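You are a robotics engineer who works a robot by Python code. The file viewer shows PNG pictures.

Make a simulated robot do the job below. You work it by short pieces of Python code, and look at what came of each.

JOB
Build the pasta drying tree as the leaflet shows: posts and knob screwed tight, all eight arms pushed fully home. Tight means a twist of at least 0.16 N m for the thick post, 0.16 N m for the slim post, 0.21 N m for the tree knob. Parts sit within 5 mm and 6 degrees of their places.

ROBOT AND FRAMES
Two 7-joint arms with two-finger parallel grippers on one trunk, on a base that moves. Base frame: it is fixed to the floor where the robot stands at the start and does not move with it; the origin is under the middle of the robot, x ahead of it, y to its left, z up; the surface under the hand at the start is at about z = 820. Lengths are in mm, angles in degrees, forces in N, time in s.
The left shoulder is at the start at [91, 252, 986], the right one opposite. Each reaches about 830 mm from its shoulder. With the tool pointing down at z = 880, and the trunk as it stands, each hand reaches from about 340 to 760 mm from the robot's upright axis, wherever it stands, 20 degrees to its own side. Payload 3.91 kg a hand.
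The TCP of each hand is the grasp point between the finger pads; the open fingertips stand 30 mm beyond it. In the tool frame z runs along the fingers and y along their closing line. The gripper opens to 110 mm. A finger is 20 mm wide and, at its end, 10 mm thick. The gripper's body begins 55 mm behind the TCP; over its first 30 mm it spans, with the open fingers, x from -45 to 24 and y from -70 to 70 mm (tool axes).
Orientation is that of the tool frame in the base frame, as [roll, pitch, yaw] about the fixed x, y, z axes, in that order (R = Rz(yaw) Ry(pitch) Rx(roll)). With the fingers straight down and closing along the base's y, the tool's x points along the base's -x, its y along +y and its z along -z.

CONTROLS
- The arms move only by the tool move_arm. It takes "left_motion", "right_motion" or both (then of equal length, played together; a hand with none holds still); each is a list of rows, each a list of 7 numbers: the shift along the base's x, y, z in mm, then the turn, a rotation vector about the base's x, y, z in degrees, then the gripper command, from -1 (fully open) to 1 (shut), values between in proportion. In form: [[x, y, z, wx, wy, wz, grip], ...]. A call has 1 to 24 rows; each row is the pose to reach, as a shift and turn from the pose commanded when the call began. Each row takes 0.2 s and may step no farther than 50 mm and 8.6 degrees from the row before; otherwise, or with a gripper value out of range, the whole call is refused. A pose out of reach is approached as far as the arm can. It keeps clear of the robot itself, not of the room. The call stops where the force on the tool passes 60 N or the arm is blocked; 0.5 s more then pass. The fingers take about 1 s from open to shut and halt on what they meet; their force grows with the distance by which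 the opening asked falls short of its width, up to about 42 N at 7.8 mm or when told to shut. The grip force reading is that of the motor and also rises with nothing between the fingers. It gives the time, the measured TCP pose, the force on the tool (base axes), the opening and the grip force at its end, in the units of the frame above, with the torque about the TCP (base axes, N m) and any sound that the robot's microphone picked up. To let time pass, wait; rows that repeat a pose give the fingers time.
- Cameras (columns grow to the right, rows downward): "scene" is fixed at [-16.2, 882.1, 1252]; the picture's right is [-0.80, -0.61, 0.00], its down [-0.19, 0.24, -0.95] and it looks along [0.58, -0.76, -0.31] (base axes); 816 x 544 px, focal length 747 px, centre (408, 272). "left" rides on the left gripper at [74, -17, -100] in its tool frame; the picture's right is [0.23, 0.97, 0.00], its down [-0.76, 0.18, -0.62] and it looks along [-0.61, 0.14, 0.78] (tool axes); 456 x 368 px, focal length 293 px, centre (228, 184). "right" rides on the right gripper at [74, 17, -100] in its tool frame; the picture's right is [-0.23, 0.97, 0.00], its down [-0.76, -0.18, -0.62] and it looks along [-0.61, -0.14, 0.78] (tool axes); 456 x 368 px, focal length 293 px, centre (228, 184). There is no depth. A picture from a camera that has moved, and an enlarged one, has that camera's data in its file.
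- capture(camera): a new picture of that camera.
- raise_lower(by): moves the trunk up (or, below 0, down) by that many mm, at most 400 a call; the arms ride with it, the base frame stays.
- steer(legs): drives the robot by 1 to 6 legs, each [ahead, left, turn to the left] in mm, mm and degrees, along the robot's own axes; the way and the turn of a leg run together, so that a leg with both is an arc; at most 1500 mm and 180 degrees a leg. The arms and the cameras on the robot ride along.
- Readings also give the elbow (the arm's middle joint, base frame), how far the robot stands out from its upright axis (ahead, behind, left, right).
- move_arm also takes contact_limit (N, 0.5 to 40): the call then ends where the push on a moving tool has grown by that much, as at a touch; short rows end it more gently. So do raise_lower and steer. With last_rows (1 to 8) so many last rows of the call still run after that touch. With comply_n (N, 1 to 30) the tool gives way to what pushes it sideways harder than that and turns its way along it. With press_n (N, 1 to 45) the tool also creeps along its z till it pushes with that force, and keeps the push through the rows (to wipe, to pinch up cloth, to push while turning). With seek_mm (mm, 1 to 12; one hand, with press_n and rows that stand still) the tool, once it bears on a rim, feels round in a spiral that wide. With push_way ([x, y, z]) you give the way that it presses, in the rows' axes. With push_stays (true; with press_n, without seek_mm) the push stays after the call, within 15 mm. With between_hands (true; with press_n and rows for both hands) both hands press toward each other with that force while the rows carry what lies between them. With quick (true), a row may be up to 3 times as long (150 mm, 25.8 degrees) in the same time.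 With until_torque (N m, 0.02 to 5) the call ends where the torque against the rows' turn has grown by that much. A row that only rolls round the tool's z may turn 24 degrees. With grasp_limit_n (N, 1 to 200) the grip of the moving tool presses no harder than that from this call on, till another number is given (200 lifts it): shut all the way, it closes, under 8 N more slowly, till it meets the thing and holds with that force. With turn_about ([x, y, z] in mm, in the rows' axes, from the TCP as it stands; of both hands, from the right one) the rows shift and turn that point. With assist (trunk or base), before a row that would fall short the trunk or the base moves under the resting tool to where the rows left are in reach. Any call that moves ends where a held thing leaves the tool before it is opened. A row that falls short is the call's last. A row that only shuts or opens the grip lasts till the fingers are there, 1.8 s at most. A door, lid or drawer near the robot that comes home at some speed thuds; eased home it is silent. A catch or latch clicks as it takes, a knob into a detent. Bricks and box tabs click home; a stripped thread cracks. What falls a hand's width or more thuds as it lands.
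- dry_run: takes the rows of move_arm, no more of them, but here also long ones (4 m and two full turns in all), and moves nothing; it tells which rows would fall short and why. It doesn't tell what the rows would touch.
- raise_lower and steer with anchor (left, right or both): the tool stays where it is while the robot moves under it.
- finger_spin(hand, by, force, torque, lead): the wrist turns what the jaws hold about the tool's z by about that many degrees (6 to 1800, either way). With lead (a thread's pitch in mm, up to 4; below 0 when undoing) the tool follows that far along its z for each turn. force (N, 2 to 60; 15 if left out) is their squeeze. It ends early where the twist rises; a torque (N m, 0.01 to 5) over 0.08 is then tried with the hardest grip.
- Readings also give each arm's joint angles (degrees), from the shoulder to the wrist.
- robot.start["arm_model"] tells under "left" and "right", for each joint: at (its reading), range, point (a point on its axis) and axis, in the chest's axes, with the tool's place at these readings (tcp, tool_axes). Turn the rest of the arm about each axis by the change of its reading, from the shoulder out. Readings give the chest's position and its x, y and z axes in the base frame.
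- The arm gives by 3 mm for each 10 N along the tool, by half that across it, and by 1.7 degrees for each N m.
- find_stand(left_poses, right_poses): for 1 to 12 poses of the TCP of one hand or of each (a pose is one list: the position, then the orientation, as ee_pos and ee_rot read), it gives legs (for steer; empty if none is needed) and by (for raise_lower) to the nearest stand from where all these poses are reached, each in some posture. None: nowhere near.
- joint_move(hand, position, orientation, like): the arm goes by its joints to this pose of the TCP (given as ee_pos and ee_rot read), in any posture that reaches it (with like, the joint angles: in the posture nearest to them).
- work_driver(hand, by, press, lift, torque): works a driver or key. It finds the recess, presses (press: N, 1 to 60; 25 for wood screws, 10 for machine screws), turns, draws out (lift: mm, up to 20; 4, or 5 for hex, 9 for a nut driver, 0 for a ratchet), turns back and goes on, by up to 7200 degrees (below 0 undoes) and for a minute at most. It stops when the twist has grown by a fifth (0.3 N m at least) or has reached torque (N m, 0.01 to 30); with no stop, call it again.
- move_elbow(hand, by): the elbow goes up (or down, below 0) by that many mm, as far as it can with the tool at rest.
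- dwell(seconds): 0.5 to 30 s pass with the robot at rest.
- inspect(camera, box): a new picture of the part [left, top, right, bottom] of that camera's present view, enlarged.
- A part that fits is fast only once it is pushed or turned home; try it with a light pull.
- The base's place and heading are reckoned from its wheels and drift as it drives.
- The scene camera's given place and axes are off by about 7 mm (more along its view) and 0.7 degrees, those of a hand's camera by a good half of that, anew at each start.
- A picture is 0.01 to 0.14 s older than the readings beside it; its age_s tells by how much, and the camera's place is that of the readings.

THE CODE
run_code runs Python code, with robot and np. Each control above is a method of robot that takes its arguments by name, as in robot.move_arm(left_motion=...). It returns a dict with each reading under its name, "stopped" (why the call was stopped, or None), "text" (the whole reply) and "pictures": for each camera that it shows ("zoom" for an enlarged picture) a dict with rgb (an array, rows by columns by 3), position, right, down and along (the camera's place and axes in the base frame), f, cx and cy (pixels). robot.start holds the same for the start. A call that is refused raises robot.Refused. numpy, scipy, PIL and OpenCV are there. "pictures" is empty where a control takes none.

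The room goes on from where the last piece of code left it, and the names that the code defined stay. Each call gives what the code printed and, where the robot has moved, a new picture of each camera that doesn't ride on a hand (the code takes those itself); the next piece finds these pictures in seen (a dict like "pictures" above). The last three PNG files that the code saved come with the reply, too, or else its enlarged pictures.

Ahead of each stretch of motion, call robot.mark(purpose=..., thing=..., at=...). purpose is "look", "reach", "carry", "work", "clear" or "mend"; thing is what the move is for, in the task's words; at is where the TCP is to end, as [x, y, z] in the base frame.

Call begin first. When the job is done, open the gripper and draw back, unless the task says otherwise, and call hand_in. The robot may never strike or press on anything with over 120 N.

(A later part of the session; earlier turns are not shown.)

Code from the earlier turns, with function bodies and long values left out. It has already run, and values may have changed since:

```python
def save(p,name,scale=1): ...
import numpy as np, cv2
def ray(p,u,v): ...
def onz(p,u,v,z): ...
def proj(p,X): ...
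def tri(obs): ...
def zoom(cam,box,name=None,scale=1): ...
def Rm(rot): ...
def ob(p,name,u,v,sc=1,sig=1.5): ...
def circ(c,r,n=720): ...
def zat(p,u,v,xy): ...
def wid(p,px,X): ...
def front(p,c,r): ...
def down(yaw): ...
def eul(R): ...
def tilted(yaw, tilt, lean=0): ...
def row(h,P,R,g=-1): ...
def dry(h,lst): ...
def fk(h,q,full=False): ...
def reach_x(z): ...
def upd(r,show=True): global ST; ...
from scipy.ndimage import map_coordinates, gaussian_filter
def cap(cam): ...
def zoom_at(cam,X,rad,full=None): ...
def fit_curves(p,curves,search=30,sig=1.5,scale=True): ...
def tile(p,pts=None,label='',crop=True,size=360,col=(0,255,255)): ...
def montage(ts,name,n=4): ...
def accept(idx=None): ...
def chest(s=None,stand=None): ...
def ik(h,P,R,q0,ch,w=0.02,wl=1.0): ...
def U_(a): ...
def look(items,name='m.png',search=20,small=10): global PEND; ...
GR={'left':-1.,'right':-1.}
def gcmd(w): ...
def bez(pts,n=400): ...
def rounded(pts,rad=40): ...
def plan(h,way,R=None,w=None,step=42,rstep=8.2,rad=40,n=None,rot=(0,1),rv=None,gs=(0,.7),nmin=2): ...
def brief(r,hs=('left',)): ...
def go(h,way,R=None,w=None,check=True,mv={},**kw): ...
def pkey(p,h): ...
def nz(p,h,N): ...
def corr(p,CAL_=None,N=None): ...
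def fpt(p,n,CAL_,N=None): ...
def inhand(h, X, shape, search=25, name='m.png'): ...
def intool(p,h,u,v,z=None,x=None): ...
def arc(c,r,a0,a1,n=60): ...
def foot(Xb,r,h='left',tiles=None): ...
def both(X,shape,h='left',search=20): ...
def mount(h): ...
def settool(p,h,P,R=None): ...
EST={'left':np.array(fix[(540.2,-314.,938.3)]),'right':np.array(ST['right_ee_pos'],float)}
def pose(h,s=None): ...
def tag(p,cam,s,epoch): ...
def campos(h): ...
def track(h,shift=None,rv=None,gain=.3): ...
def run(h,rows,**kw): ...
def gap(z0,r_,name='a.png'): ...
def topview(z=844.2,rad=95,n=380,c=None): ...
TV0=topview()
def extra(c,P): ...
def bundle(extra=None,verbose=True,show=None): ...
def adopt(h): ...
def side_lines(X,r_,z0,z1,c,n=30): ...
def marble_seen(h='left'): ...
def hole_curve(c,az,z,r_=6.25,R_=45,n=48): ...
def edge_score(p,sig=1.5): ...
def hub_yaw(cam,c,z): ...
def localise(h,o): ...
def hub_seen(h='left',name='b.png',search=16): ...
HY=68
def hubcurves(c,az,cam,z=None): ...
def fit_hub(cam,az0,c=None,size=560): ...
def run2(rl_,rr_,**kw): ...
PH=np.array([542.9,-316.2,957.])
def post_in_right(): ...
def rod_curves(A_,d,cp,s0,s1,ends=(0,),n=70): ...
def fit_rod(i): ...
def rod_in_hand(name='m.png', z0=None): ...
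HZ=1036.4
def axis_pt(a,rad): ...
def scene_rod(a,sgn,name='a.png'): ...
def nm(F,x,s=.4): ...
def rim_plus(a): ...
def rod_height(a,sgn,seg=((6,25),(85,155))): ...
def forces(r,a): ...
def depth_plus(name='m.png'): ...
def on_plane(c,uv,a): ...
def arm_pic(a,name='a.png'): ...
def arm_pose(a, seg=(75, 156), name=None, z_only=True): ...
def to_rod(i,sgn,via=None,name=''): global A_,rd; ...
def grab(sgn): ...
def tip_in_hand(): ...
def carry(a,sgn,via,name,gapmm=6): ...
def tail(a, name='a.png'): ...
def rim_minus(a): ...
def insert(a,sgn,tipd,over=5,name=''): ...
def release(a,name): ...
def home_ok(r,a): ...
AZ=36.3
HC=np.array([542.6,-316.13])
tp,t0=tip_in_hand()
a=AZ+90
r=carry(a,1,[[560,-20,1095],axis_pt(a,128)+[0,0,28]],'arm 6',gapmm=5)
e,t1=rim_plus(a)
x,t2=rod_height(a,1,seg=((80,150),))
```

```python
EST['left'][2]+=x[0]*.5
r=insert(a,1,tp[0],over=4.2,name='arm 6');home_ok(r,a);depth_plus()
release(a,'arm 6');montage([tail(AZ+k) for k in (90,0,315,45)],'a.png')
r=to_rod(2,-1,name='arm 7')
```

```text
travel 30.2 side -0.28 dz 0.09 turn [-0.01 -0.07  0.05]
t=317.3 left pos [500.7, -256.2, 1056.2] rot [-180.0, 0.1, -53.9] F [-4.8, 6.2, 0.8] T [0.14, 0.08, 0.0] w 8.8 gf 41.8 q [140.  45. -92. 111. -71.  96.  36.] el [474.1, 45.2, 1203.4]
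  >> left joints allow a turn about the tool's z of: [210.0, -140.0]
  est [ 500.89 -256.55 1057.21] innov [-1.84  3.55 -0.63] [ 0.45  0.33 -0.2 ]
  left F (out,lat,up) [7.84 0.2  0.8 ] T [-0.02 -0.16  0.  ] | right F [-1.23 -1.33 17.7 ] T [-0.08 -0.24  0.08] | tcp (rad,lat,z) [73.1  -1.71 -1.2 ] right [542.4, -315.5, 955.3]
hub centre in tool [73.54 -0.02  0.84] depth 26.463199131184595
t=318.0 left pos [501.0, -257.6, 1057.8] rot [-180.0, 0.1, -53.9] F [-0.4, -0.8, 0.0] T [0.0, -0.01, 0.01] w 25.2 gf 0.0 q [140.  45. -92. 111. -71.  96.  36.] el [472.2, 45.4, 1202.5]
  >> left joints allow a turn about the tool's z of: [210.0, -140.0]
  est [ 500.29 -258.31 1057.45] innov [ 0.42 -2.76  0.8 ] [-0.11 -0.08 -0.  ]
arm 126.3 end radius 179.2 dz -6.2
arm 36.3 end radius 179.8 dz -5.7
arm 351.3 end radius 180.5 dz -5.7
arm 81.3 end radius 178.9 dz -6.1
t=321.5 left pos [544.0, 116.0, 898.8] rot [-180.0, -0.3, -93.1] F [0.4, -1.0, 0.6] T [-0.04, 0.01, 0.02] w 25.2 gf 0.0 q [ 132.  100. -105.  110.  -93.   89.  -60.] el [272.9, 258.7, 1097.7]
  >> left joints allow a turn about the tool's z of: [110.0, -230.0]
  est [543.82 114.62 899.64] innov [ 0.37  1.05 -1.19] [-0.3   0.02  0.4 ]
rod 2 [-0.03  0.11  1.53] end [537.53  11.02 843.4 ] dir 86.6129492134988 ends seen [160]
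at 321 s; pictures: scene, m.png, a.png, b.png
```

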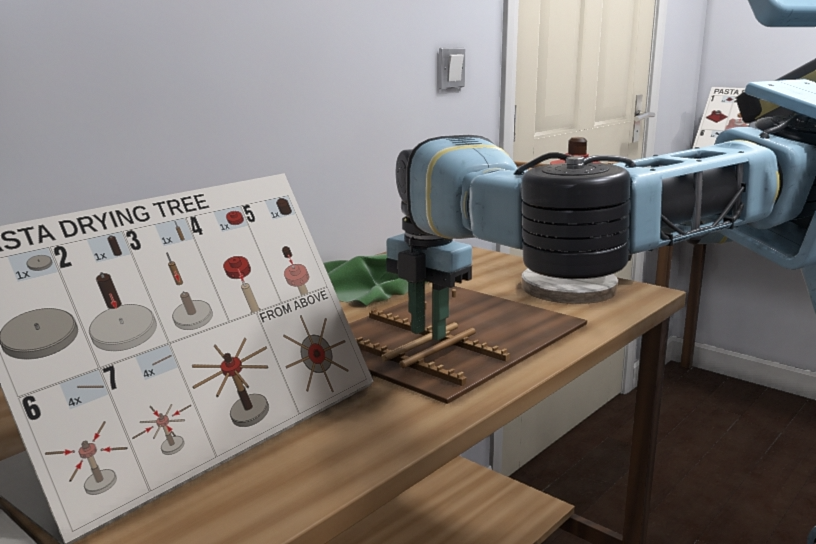

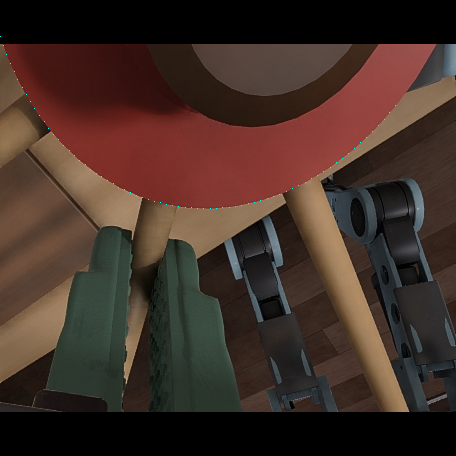

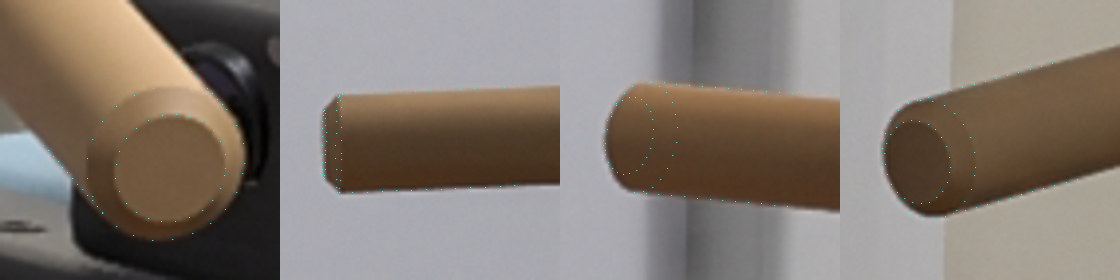

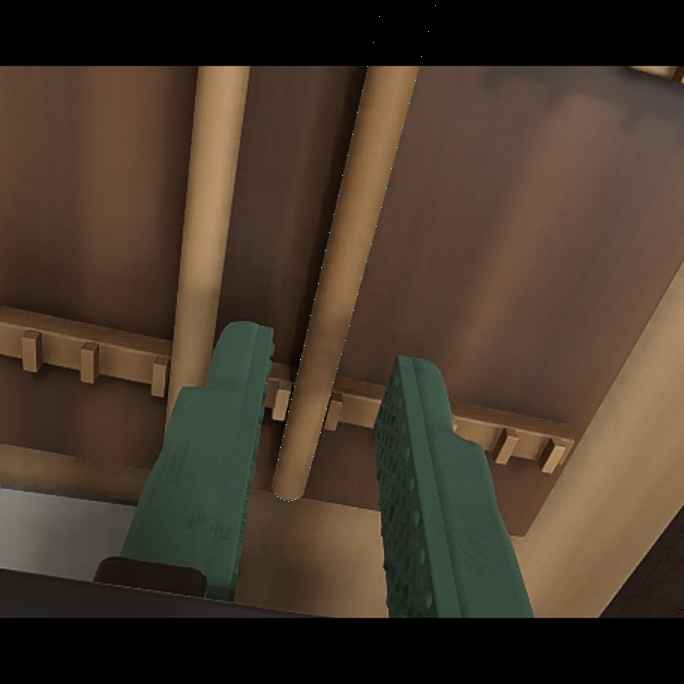

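```python
grab(-1)
a=AZ+180
r=carry(a,-1,[[510,10,1102],axis_pt(a,125)+[0,0,38]],'arm 7');forces(r,a)
x,t2=rod_height(a,-1,seg=((75,150),));t2.save('a.png')
EST['left'][2]+=float(np.clip(x[0],-.3,1.2))
e,t1=rim_minus(a);t1.save('m.png')
xh,th=fit_hub('scene',AZ)
```

```text
t=323.0 left pos [544.3, 116.4, 864.0] rot [-179.9, -0.2, -93.6] F [0.4, 0.3, -0.6] T [0.0, 0.03, 0.0] w 8.3 gf 42.0 q [ 128.  100. -108.  110.  -94.   82.  -60.] el [272.9, 258.0, 1096.7]
  >> left joints allow a turn about the tool's z of: [110.0, -230.0]
  est [543.79 116.03 864.49] innov [0.17 0.67 0.29] [-0.21 -0.09 -0.21]
t=327.4 left pos [457.4, -379.8, 1057.3] rot [179.8, 0.0, -143.4] F [-0.1, -1.2, -0.2] T [0.0, 0.03, 0.0] w 8.3 gf 41.9 q [142.  24. -95. 100. -68.  91. -45.] el [481.8, -75.6, 1231.6]
  >> left joints allow a turn about the tool's z of: [130.0, -230.0]
  est [ 457.09 -379.25 1057.39] innov [-0.27 -1.22 -0.04] [0.16 0.12 0.3 ]
  left F (out,lat,up) [ 0.79  0.91 -0.2 ] T [-0.02 -0.02  0.  ] | right F [-1.25  0.67 19.  ] T [-0.07 -0.03  0.02] | tcp (rad,lat,z) [106.36   0.87  -0.1 ] right [542.6, -317.0, 955.1]
rod height offset, pitch [-0.03] z at grip 1036.3611010218692
hub as seen: radial, lateral [-0.05 -1.45] [57, 50]
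scene hub lateral 0.09 -> [ 542.52 -316.17] z 1036.34 az 36.2
at 327 s; pictures: scene, a.png, m.png
```

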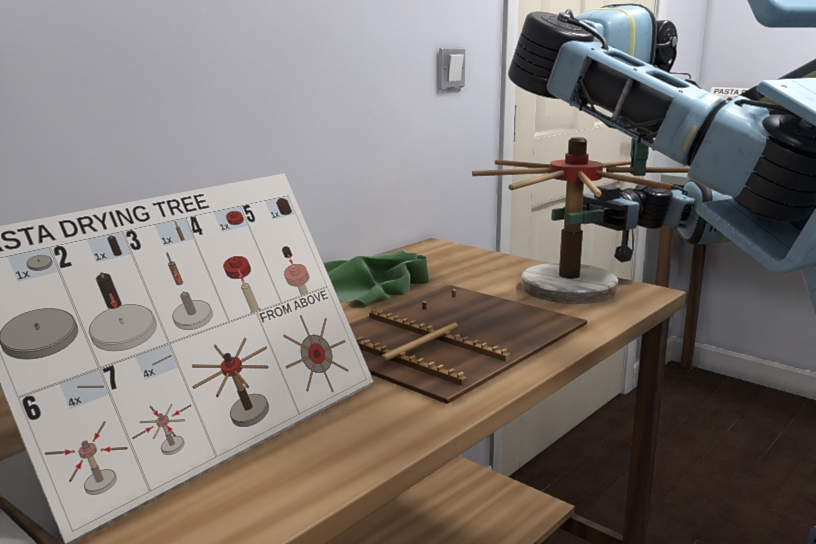

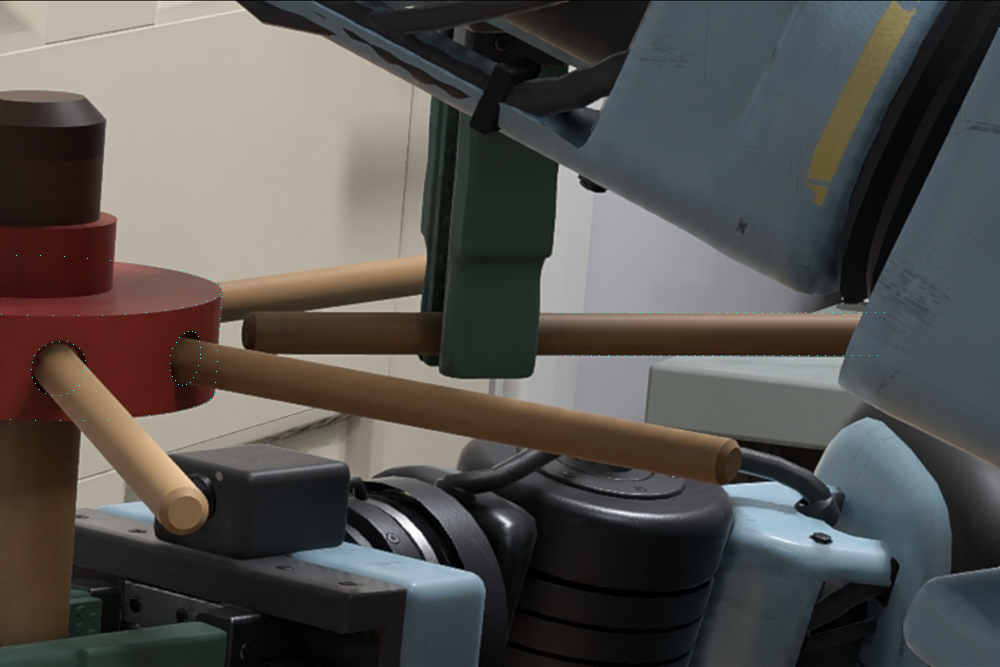

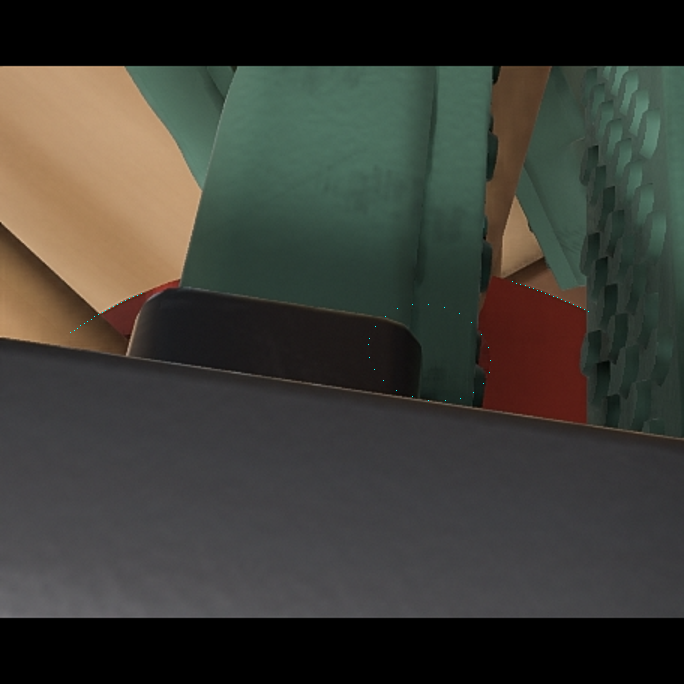

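```python
EST['left']-=e
r=insert(a,-1,55,over=4.2,name='arm 7');home_ok(r,a)
release(a,'arm 7');montage([tail(AZ+k) for k in (180,135,90,45)],'a.png')
r=to_rod(3,-1,name='arm 8')
```

```text
travel 31.3 side -1.7 dz 0.04 turn [-0.08 -0.06 -0.15]
t=330.1 left pos [484.2, -358.8, 1057.5] rot [179.8, 0.0, -143.7] F [-5.1, -4.7, -1.9] T [-0.16, 0.17, 0.0] w 8.3 gf 42.0 q [142.  28. -96. 100. -69.  91. -49.] el [480.3, -50.0, 1229.9]
  >> left joints allow a turn about the tool's z of: [120.0, -240.0]
  est [ 483.39 -358.38 1057.44] innov [-2.15 -1.12  0.12] [-0.11  0.49  0.  ]
  left F (out,lat,up) [ 6.89  0.77 -1.9 ] T [ 0.03 -0.23  0.  ] | right F [-4.34 -0.16 19.4 ] T [-0.05 -0.17  0.  ] | tcp (rad,lat,z) [72.33 -0.18  0.1 ] right [542.8, -316.8, 955.1]
t=330.8 left pos [484.2, -357.2, 1056.3] rot [179.8, 0.3, -143.7] F [0.1, 0.6, 0.2] T [-0.01, -0.01, -0.01] w 25.1 gf 0.1 q [142.  28. -96. 100. -69.  91. -49.] el [480.3, -50.0, 1229.9]
  >> left joints allow a turn about the tool's z of: [120.0, -240.0]
  est [ 483.09 -358.45 1057.17] innov [ 1.4   1.5  -0.88] [ 0.24 -0.32 -0.  ]
arm 216.3 end radius 180.2 dz -6.2
arm 171.3 end radius 180.3 dz -6.2
arm 126.3 end radius 179.6 dz -6.1
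arm 81.3 end radius 178.8 dz -6.0
t=334.7 left pos [577.6, 111.4, 900.9] rot [-179.8, 0.1, -93.5] F [-1.1, -0.9, -0.5] T [-0.01, -0.02, -0.02] w 25.1 gf 0.0 q [ 140.   95. -113.  104.  -92.   88.  -61.] el [300.2, 247.2, 1101.4]
  >> left joints allow a turn about the tool's z of: [110.0, -230.0]
  est [577.24 111.42 900.11] innov [-0.23 -0.28  0.37] [ 0.09 -0.21 -0.  ]
rod 3 [0.25 0.18 0.47] end [570.87   7.17 843.4 ] dir 86.67870464036675 ends seen [160]
at 335 s; pictures: scene, a.png, b.png
```

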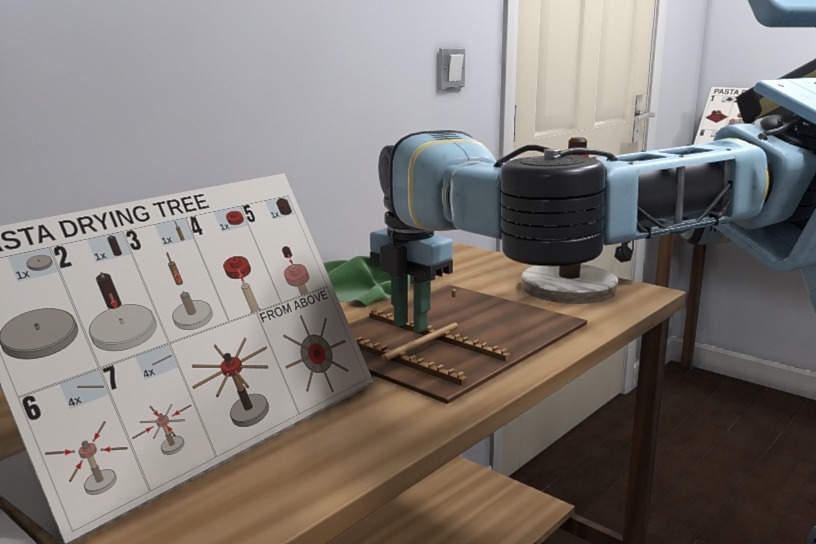

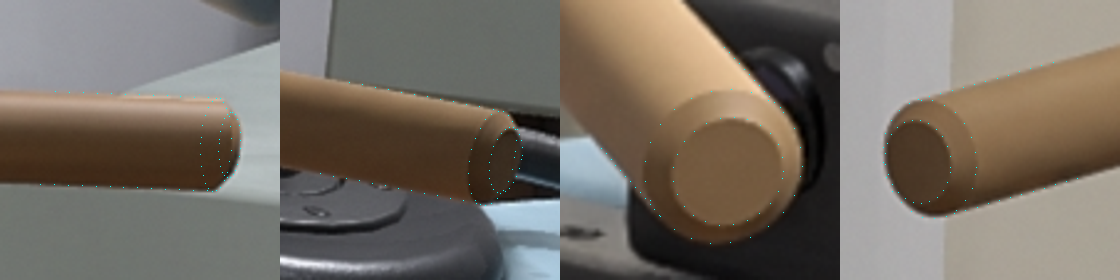

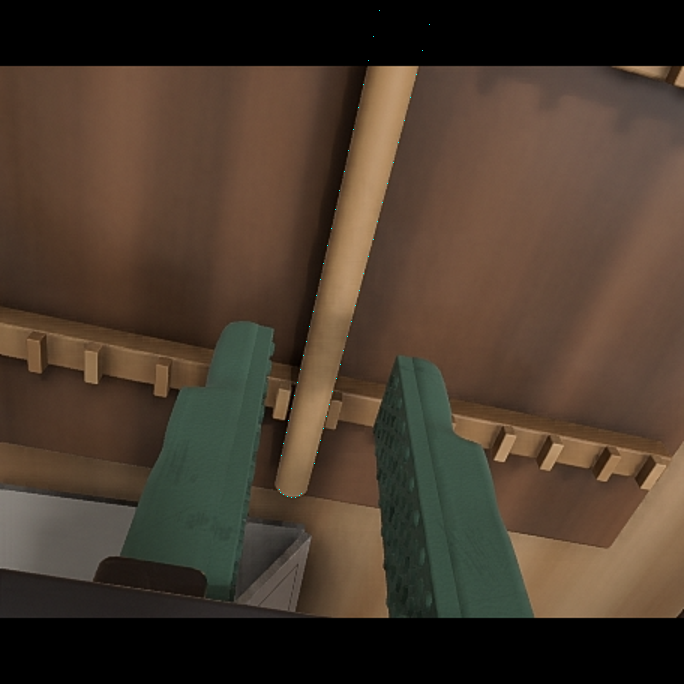

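```python
grab(-1)
a=AZ+270
r=carry(a,-1,[[595,15,1102],[626,-290,1102],axis_pt(a,125)+[0,0,38]],'arm 8');forces(r,a)
H=scene_rod(a,-1)
EST['left'][2]+=.5
e,t1=rim_minus(a);t1.save('m.png')
```

```text
t=336.6 left pos [576.8, 111.6, 864.4] rot [-179.7, 0.1, -93.6] F [0.5, 1.5, -0.2] T [0.01, -0.01, 0.03] w 8.5 gf 41.4 q [ 136.   94. -115.  103.  -93.   82.  -61.] el [302.4, 246.3, 1099.2]
  >> left joints allow a turn about the tool's z of: [110.0, -230.0]
  est [576.83 111.85 864.49] innov [-0.38 -0.49  0.3 ] [ 0.08 -0.31 -0.28]
t=341.2 left pos [604.5, -401.1, 1057.4] rot [-180.0, -0.2, -53.6] F [-0.5, 0.3, -0.2] T [-0.02, -0.01, 0.0] w 8.5 gf 41.7 q [ 139.   16. -101.   64.  -71.   94.   17.] el [477.2, -122.6, 1215.2]
  >> left joints allow a turn about the tool's z of: [190.0, -160.0]
  est [ 604.89 -401.61 1057.42] innov [-1.53 -0.18  0.06] [-0.16 -0.12  0.1 ]
  left F (out,lat,up) [-0.54 -0.23 -0.2 ] T [-0.   -0.02  0.  ] | right F [-0.92  1.79 19.  ] T [-0.05  0.07  0.  ] | tcp (rad,lat,z) [105.13  -0.42   0.  ] right [542.6, -317.0, 955.1]
hub as seen: radial, lateral [ 0.09 -0.18] [63, 50]
at 341 s; pictures: scene, a.png, m.png
```

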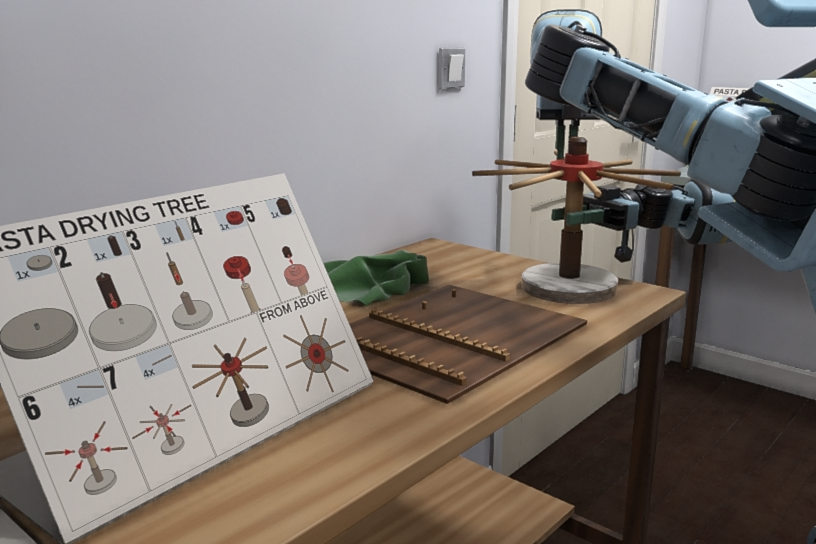

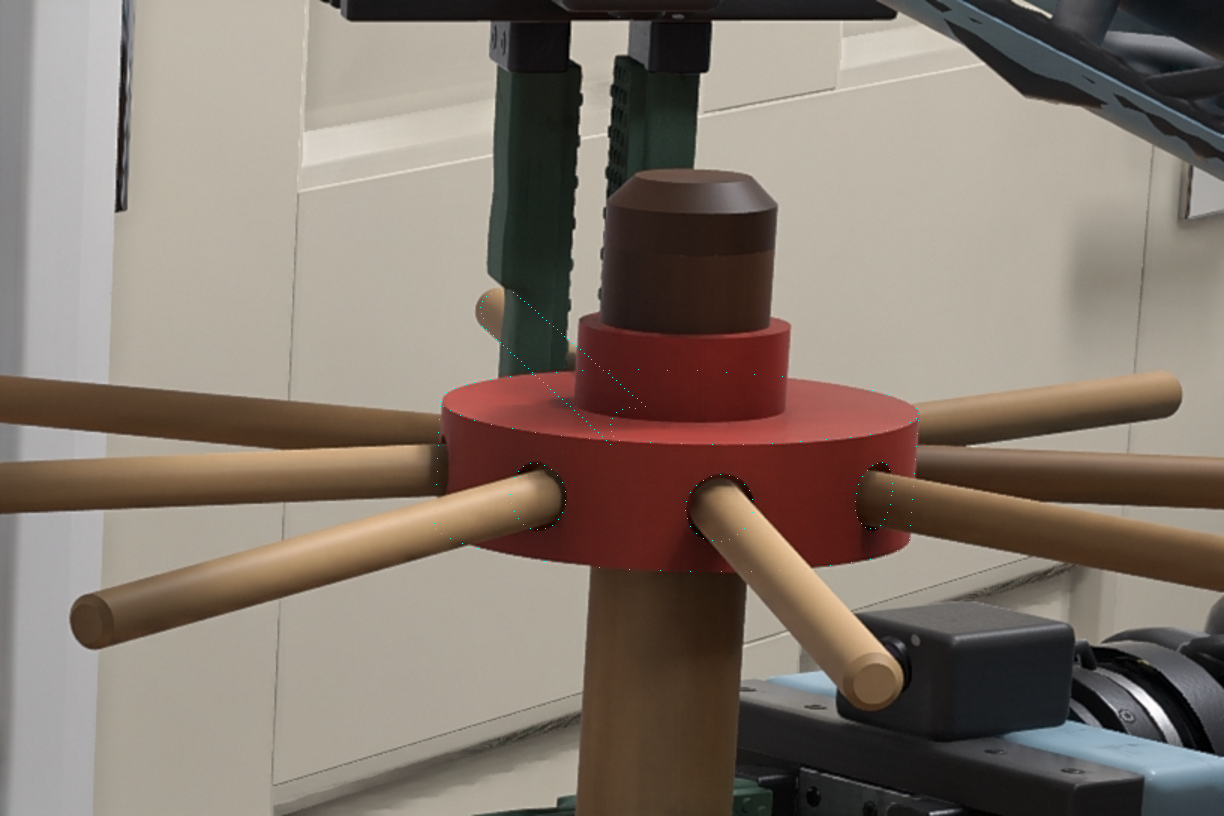

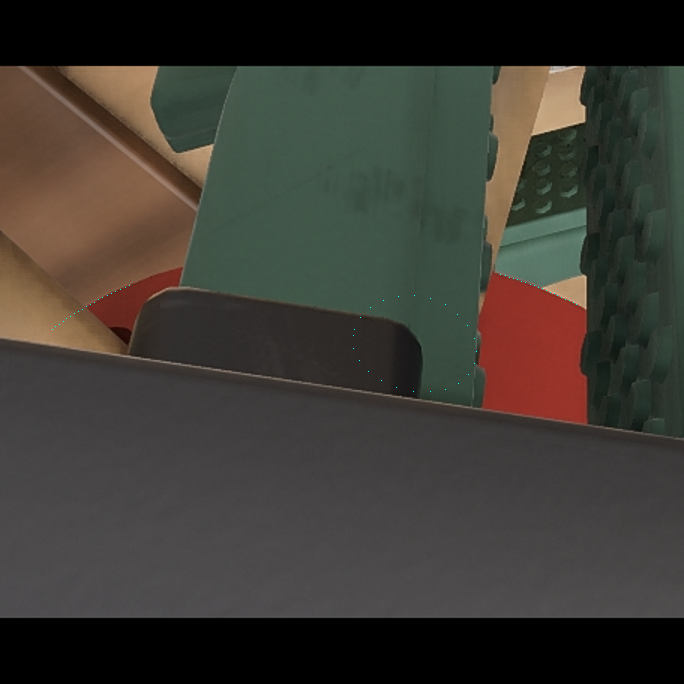

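```python
EST['left']-=e
r=insert(a,-1,55,over=4.2,name='arm 8');home_ok(r,a)
release(a,'arm 8');montage([tail(AZ+45*k) for k in range(8)],'a.png')
xh,th=fit_hub('scene',AZ)
TV1=topview();save({'rgb':np.hstack([TV0,TV1])},'c.png',1.5)
def vein(T):
    g=gaussian_filter(T.astype(float).mean(2),(4,1.2));out=[]
    for y in list(range(50,120,5))+list(range(270,330,5)):
        xc=int(139+(y-40)*.075);s=g[y,xc-8:xc+9];k=int(np.clip(np.argmin(s),1,15));out.append((y,xc-8+k+(s[k-1]-s[k+1])/(2*(s[k-1]-2*s[k]+s[k+1]))))
    o=np.array(out);return np.degrees(np.arctan(np.polyfit(o[:,0],o[:,1],1)[0]))
print('vein angle',vein(TV0),vein(TV1))
```

```text
travel 30.7 side 0.22 dz -0.52 turn [ 0.08  0.06 -0.05]
t=343.6 left pos [587.6, -375.6, 1057.4] rot [180.0, -0.4, -53.6] F [5.5, -7.9, 0.4] T [-0.14, -0.09, 0.0] w 8.5 gf 41.9 q [ 140.   22. -100.   75.  -71.   93.   22.] el [481.9, -87.8, 1221.0]
  >> left joints allow a turn about the tool's z of: [190.0, -170.0]
  est [ 586.89 -375.6  1057.39] innov [ 2.37 -2.41 -0.05] [-0.69 -0.51  0.1 ]
  left F (out,lat,up) [ 9.62 -0.24  0.4 ] T [-0.01 -0.17  0.  ] | right F [-2.42  0.42 19.6 ] T [0.07 0.04 0.11] | tcp (rad,lat,z) [74.57  1.06  0.  ] right [542.5, -316.8, 955.1]
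t=345.0 left pos [585.3, -375.2, 1055.9] rot [180.0, 0.1, -53.6] F [-0.5, -0.1, 1.0] T [-0.01, -0.04, -0.01] w 25.4 gf 0.0 q [ 140.   22. -100.   75.  -71.   93.   22.] el [479.4, -88.3, 1222.8]
  >> left joints allow a turn about the tool's z of: [190.0, -170.0]
  est [ 584.9  -376.58 1057.04] innov [-3.11  1.81 -1.15] [ 0.57  0.42 -0.  ]
arm 36.3 end radius 179.9 dz -5.9
arm 81.3 end radius 178.8 dz -6.1
arm 126.3 end radius 179.7 dz -6.2
arm 171.3 end radius 180.4 dz -6.1
arm 216.3 end radius 180.3 dz -6.2
arm 261.3 end radius 180.7 dz -6.0
arm 306.3 end radius 168.8 dz -3.3
arm 351.3 end radius 180.6 dz -5.8
scene hub lateral 0.2 -> [ 542.42 -316.21] z 1036.34 az 35.07
vein angle 4.348642542270252 4.02060936728755
at 345 s; pictures: scene, a.png, c.png
```

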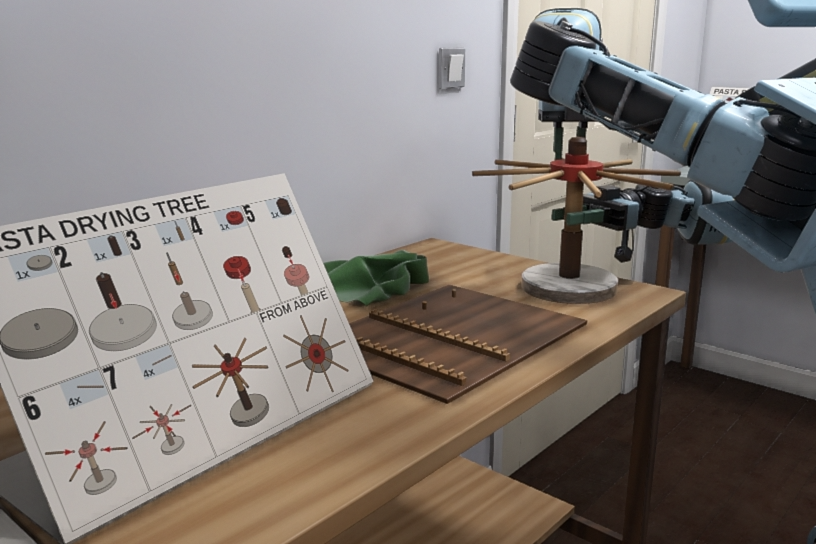

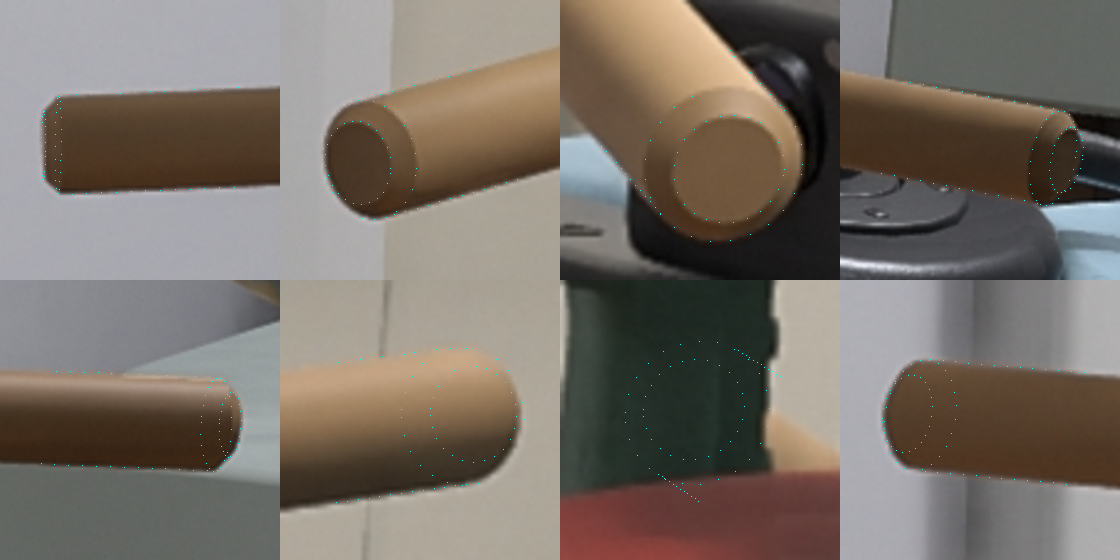

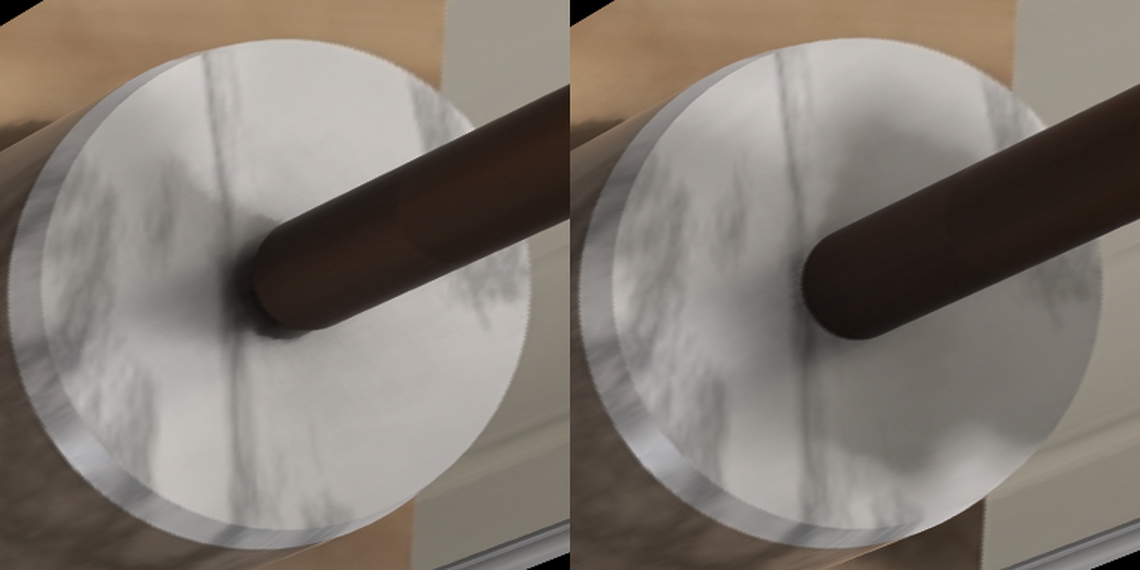

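```python
robot.mark(purpose='clear',thing='pasta drying tree',at=[float(x) for x in PH-260*U_(HY)])
g=GR['right']
r=run('right',[[0,0,4,0,0,0,g],[0,0,8.5,0,0,0,g],[0,0,8.5,0,0,0,gcmd(64)]]);track('right')
pr,Rr=pose('right');p,R=pose('left');print(pr)
assert 951<pr[2]<960
rr_=plan('right',[pr-260*U_(HY)],step=32)
rl_=plan('left',[p+[0,0,125],[520,-250,1225]],n=len(rr_),rad=40)
print(len(rr_),robot.dry_run(left_motion=rl_,right_motion=rr_)['text'])
r=run2(rl_,rr_)
montage([tail(AZ+45*k) for k in range(8)],'a.png')
W=zoom_at('scene',np.r_[HC,960],140);save(W,'b.png',1.5)
```

```text
t=346.1 right pos [543.0, -315.8, 953.5] rot [-49.8, 89.6, 17.9] F [-0.3, 0.1, -0.7] T [0.02, 0.0, 0.03] w 63.9 gf 0.2 q [ 84.  11. -68.  81. -47.  30. 103.] el [213.2, -662.2, 936.0]
  >> right joints allow a turn about the tool's z of: [140.0, -290.0]
  est [ 541.99 -315.62  953.72] innov [  0.57  -0.54 -11.02] [-0.7   0.18 -0.26]
[ 542.39 -316.    953.72]
11 every row is in reach
t=349.3 left pos [521.6, -250.7, 1225.3] rot [180.0, 0.1, -53.6] F [0.3, 0.0, -0.1] T [0.06, -0.02, 0.01] w 25.4 gf 0.0 q [158.  37. -93.  87. -58. 112.  25.] el [438.9, 18.8, 1289.8]
t=349.3 right pos [445.5, -559.1, 953.2] rot [-50.3, 89.6, 17.4] F [-0.8, -0.1, 0.2] T [0.01, 0.02, -0.04] w 63.9 gf 0.0 q [ 75.  43. -54.  94. -33.  52.  95.] el [69.3, -792.6, 942.6]
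  >> left joints allow a turn about the tool's z of: [200.0, -150.0]
  >> right joints allow a turn about the tool's z of: [130.0, -290.0]
  est [ 520.43 -250.27 1225.27] innov [ 1.44 -0.89  0.91] [0. 0. 0.]
  est [ 444.89 -557.49  953.67] innov [-0.34 -1.43 -0.14] [-0. -0. -0.]
arm 36.3 end radius 179.9 dz -5.9
arm 81.3 end radius 179.0 dz -6.1
arm 126.3 end radius 178.7 dz -6.1
arm 171.3 end radius 180.1 dz -5.9
arm 216.3 end radius 180.0 dz -5.9
arm 261.3 end radius 180.3 dz -5.8
arm 306.3 end radius 192.3 dz -6.9
arm 351.3 end radius 180.8 dz -5.9
at 349 s; pictures: scene, a.png, b.png
```

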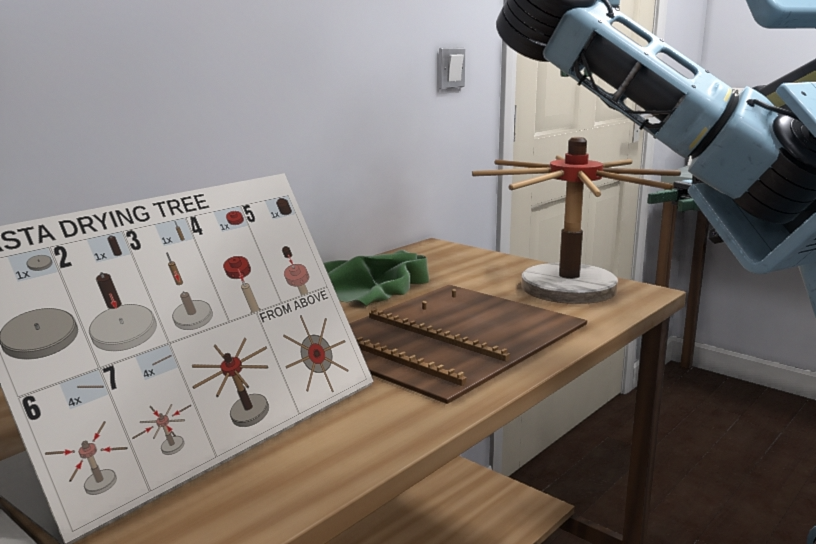

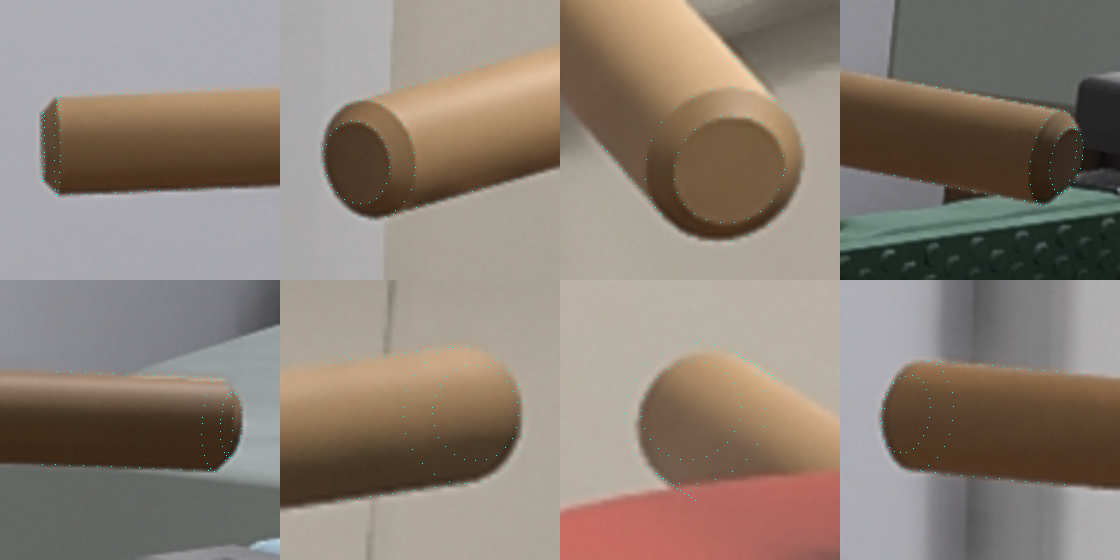

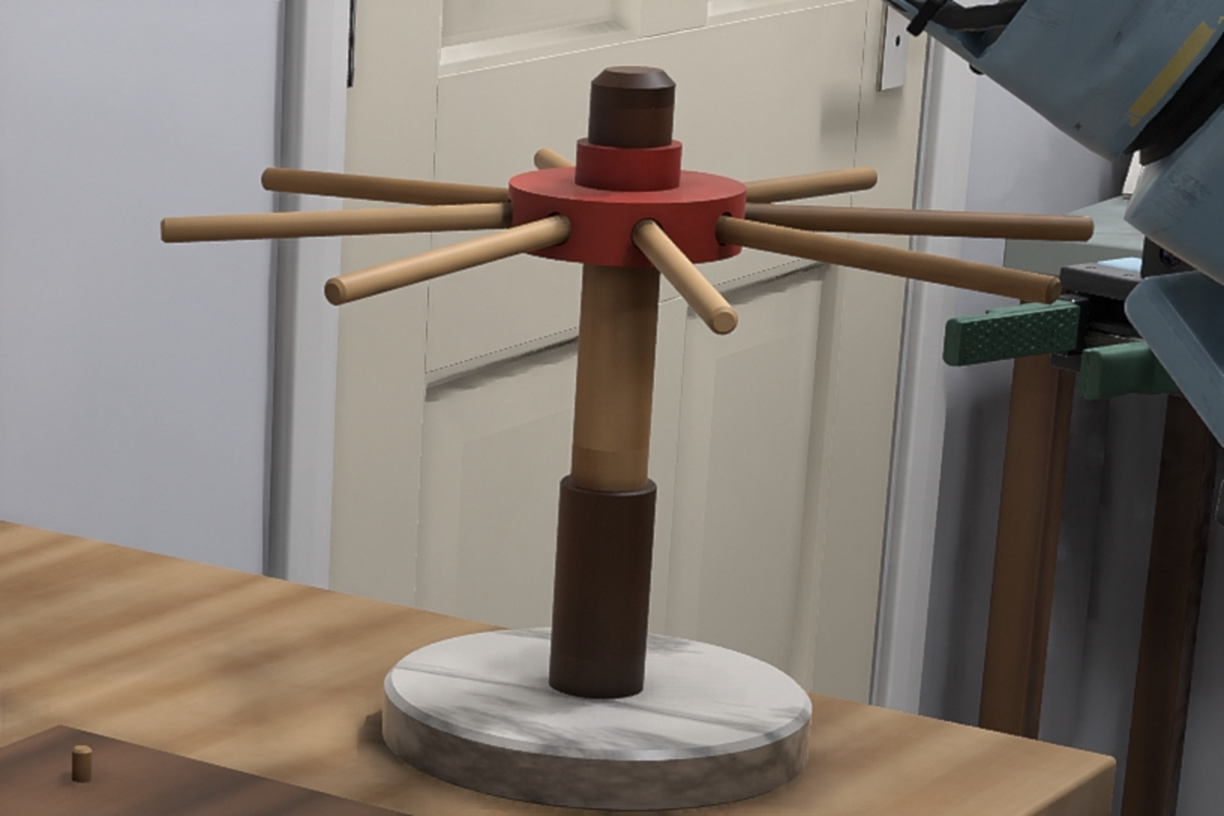

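```python
from scipy.spatial import ConvexHull
def end_obs(cam,a):
    X=np.r_[HC,HZ-6]+180*U_(a);H=zoom_at(cam,X,20)
    if H is None: return None
    c=corr(H);tt=np.linspace(0,2*np.pi,80);ring=np.outer(np.cos(tt),U_(a+90))+np.outer(np.sin(tt),[0,0,1]);d=-U_(a)+[0,0,.042]
    P3=np.vstack([X+3.5*ring,X+1.5*d+5*ring,X+40*d+5*ring]);uv=proj(c,P3);hv=ConvexHull(uv).vertices
    k=np.where((hv<160)&(np.roll(hv,1)>=160))[0][0];hv=np.roll(hv,-k);cap_=P3[hv[hv<160]]
    dd,q=fit_curves(H,[cap_]+rod_curves(X,d,c['position'],2,14,ends=(),n=16),10,sig=1.2,scale=False)
    return (c,*(proj(c,X)+dd)),tile(H,q,f'{cam} {a:.0f} {dd.round(1)}',size=240)
ts=[]
for k in range(8):
    a=AZ+45*k;o=[x for x in (end_obs(cam,a) for cam in ('scene','right','left')) if x];ts+=[x[1] for x in o]
    for x in o[1:]:
        X,e=tri([o[0][0],x[0]]);d=X-np.r_[HC,HZ];print(round(a),x[0][0]['cam'],'radius %.1f lateral %.1f dz %.1f'%(d@U_(a),d@U_(a+90),d[2]),np.round(e,1))
montage(ts,'a.png',6);save(cap('right'),'r.png',2);save(cap('left'),'l.png',2)
```

```text
36 right radius 179.8 lateral 1.0 dz -5.5 [0.3 0.3]
81 right radius 179.1 lateral 0.5 dz -5.7 [0.2 0.2]
81 left radius 180.3 lateral 1.8 dz -5.7 [0.3 0.3]
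126 right radius 178.4 lateral 0.1 dz -6.0 [0.1 0.1]
126 left radius 180.9 lateral -0.3 dz -5.6 [0.2 0.2]
171 right radius 179.0 lateral 1.6 dz -6.4 [0.2 0.2]
171 left radius 180.7 lateral -1.1 dz -5.6 [0.1 0.1]
216 right radius 179.7 lateral -0.9 dz -5.8 [0. 0.]
261 right radius 179.3 lateral -0.3 dz -5.6 [0.1 0.1]
306 right radius 179.5 lateral 1.1 dz -5.5 [0.2 0.2]
351 right radius 179.7 lateral 1.0 dz -5.4 [0.3 0.3]
at 349 s; pictures: a.png, r.png, l.png
```

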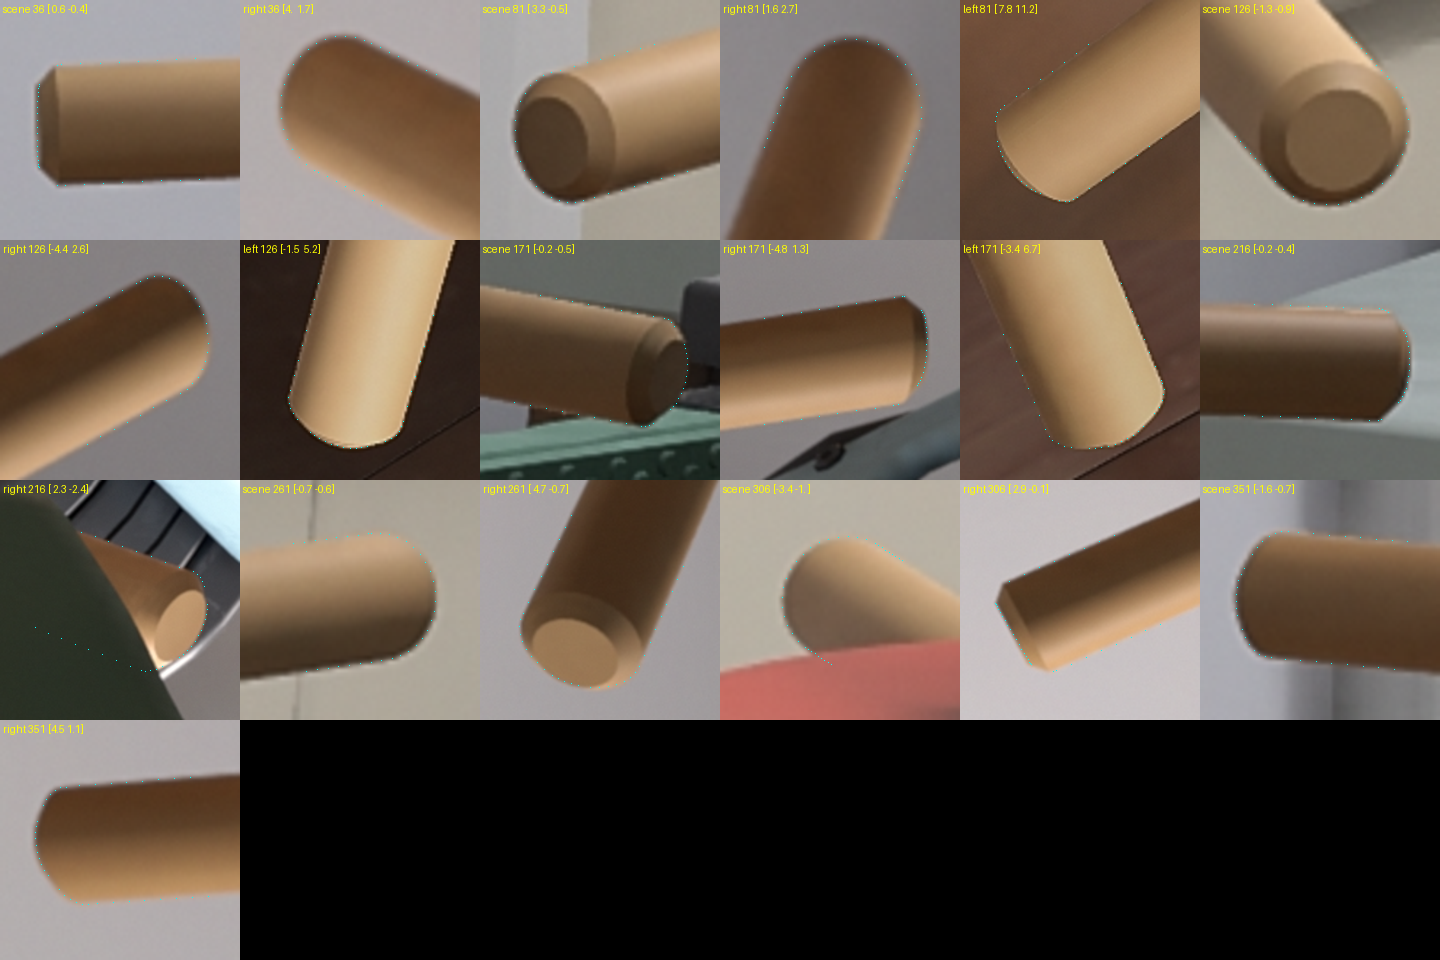

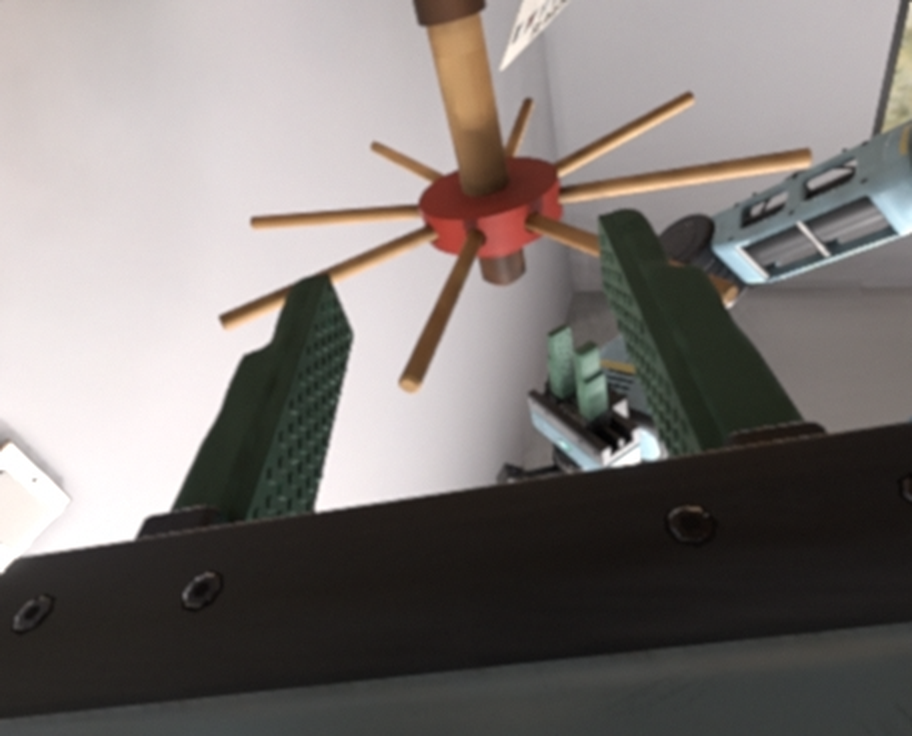

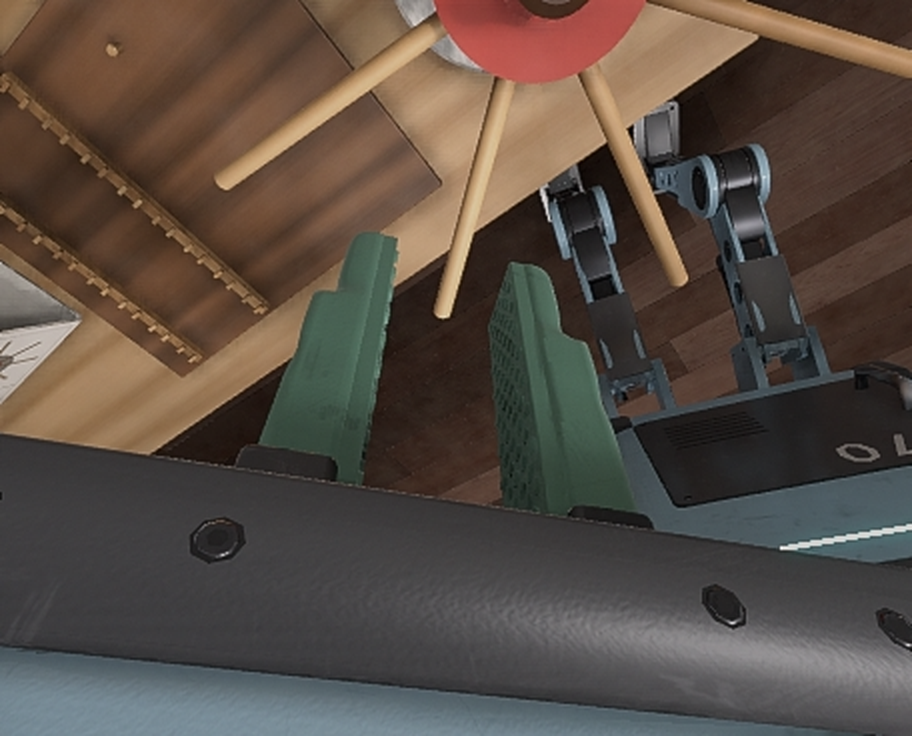

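```python
robot.mark(purpose='clear',thing='pasta drying tree',at=[float(x) for x in EST['left']])
r=run2([[0,0,0,0,0,0,-1.0]],[[0,0,0,0,0,0,-1.0]])
W=zoom_at('scene',np.r_[HC,960],140);save(W,'b.png',1.2)
```

```text
t=350.3 left pos [521.5, -250.8, 1224.8] rot [180.0, 0.1, -53.6] F [0.0, -0.4, -0.3] T [-0.05, -0.04, -0.03] w 109.8 gf 0.0 q [158.  37. -93.  87. -58. 112.  25.] el [438.9, 18.8, 1289.8]
t=350.3 right pos [445.5, -559.0, 953.4] rot [-51.0, 89.7, 16.8] F [-0.1, -0.2, -0.1] T [0.01, 0.03, 0.03] w 110.2 gf 0.0 q [ 75.  43. -54.  94. -33.  52.  95.] el [69.3, -792.6, 942.6]
  >> left_mean force: [-0.33, 0.04, -0.03]
  >> right_mean force: [0.2, 0.09, -0.21]
  >> left joints allow a turn about the tool's z of: [200.0, -150.0]
  >> right joints allow a turn about the tool's z of: [130.0, -290.0]
  est [ 520.7  -250.49 1225.31] innov [ 0.91 -0.73  0.14] [0. 0. 0.]
  est [ 444.83 -557.75  953.69] innov [-0.21 -0.85  0.05] [-0.04  0.09  0.1 ]
at 350 s; pictures: scene, b.png
```

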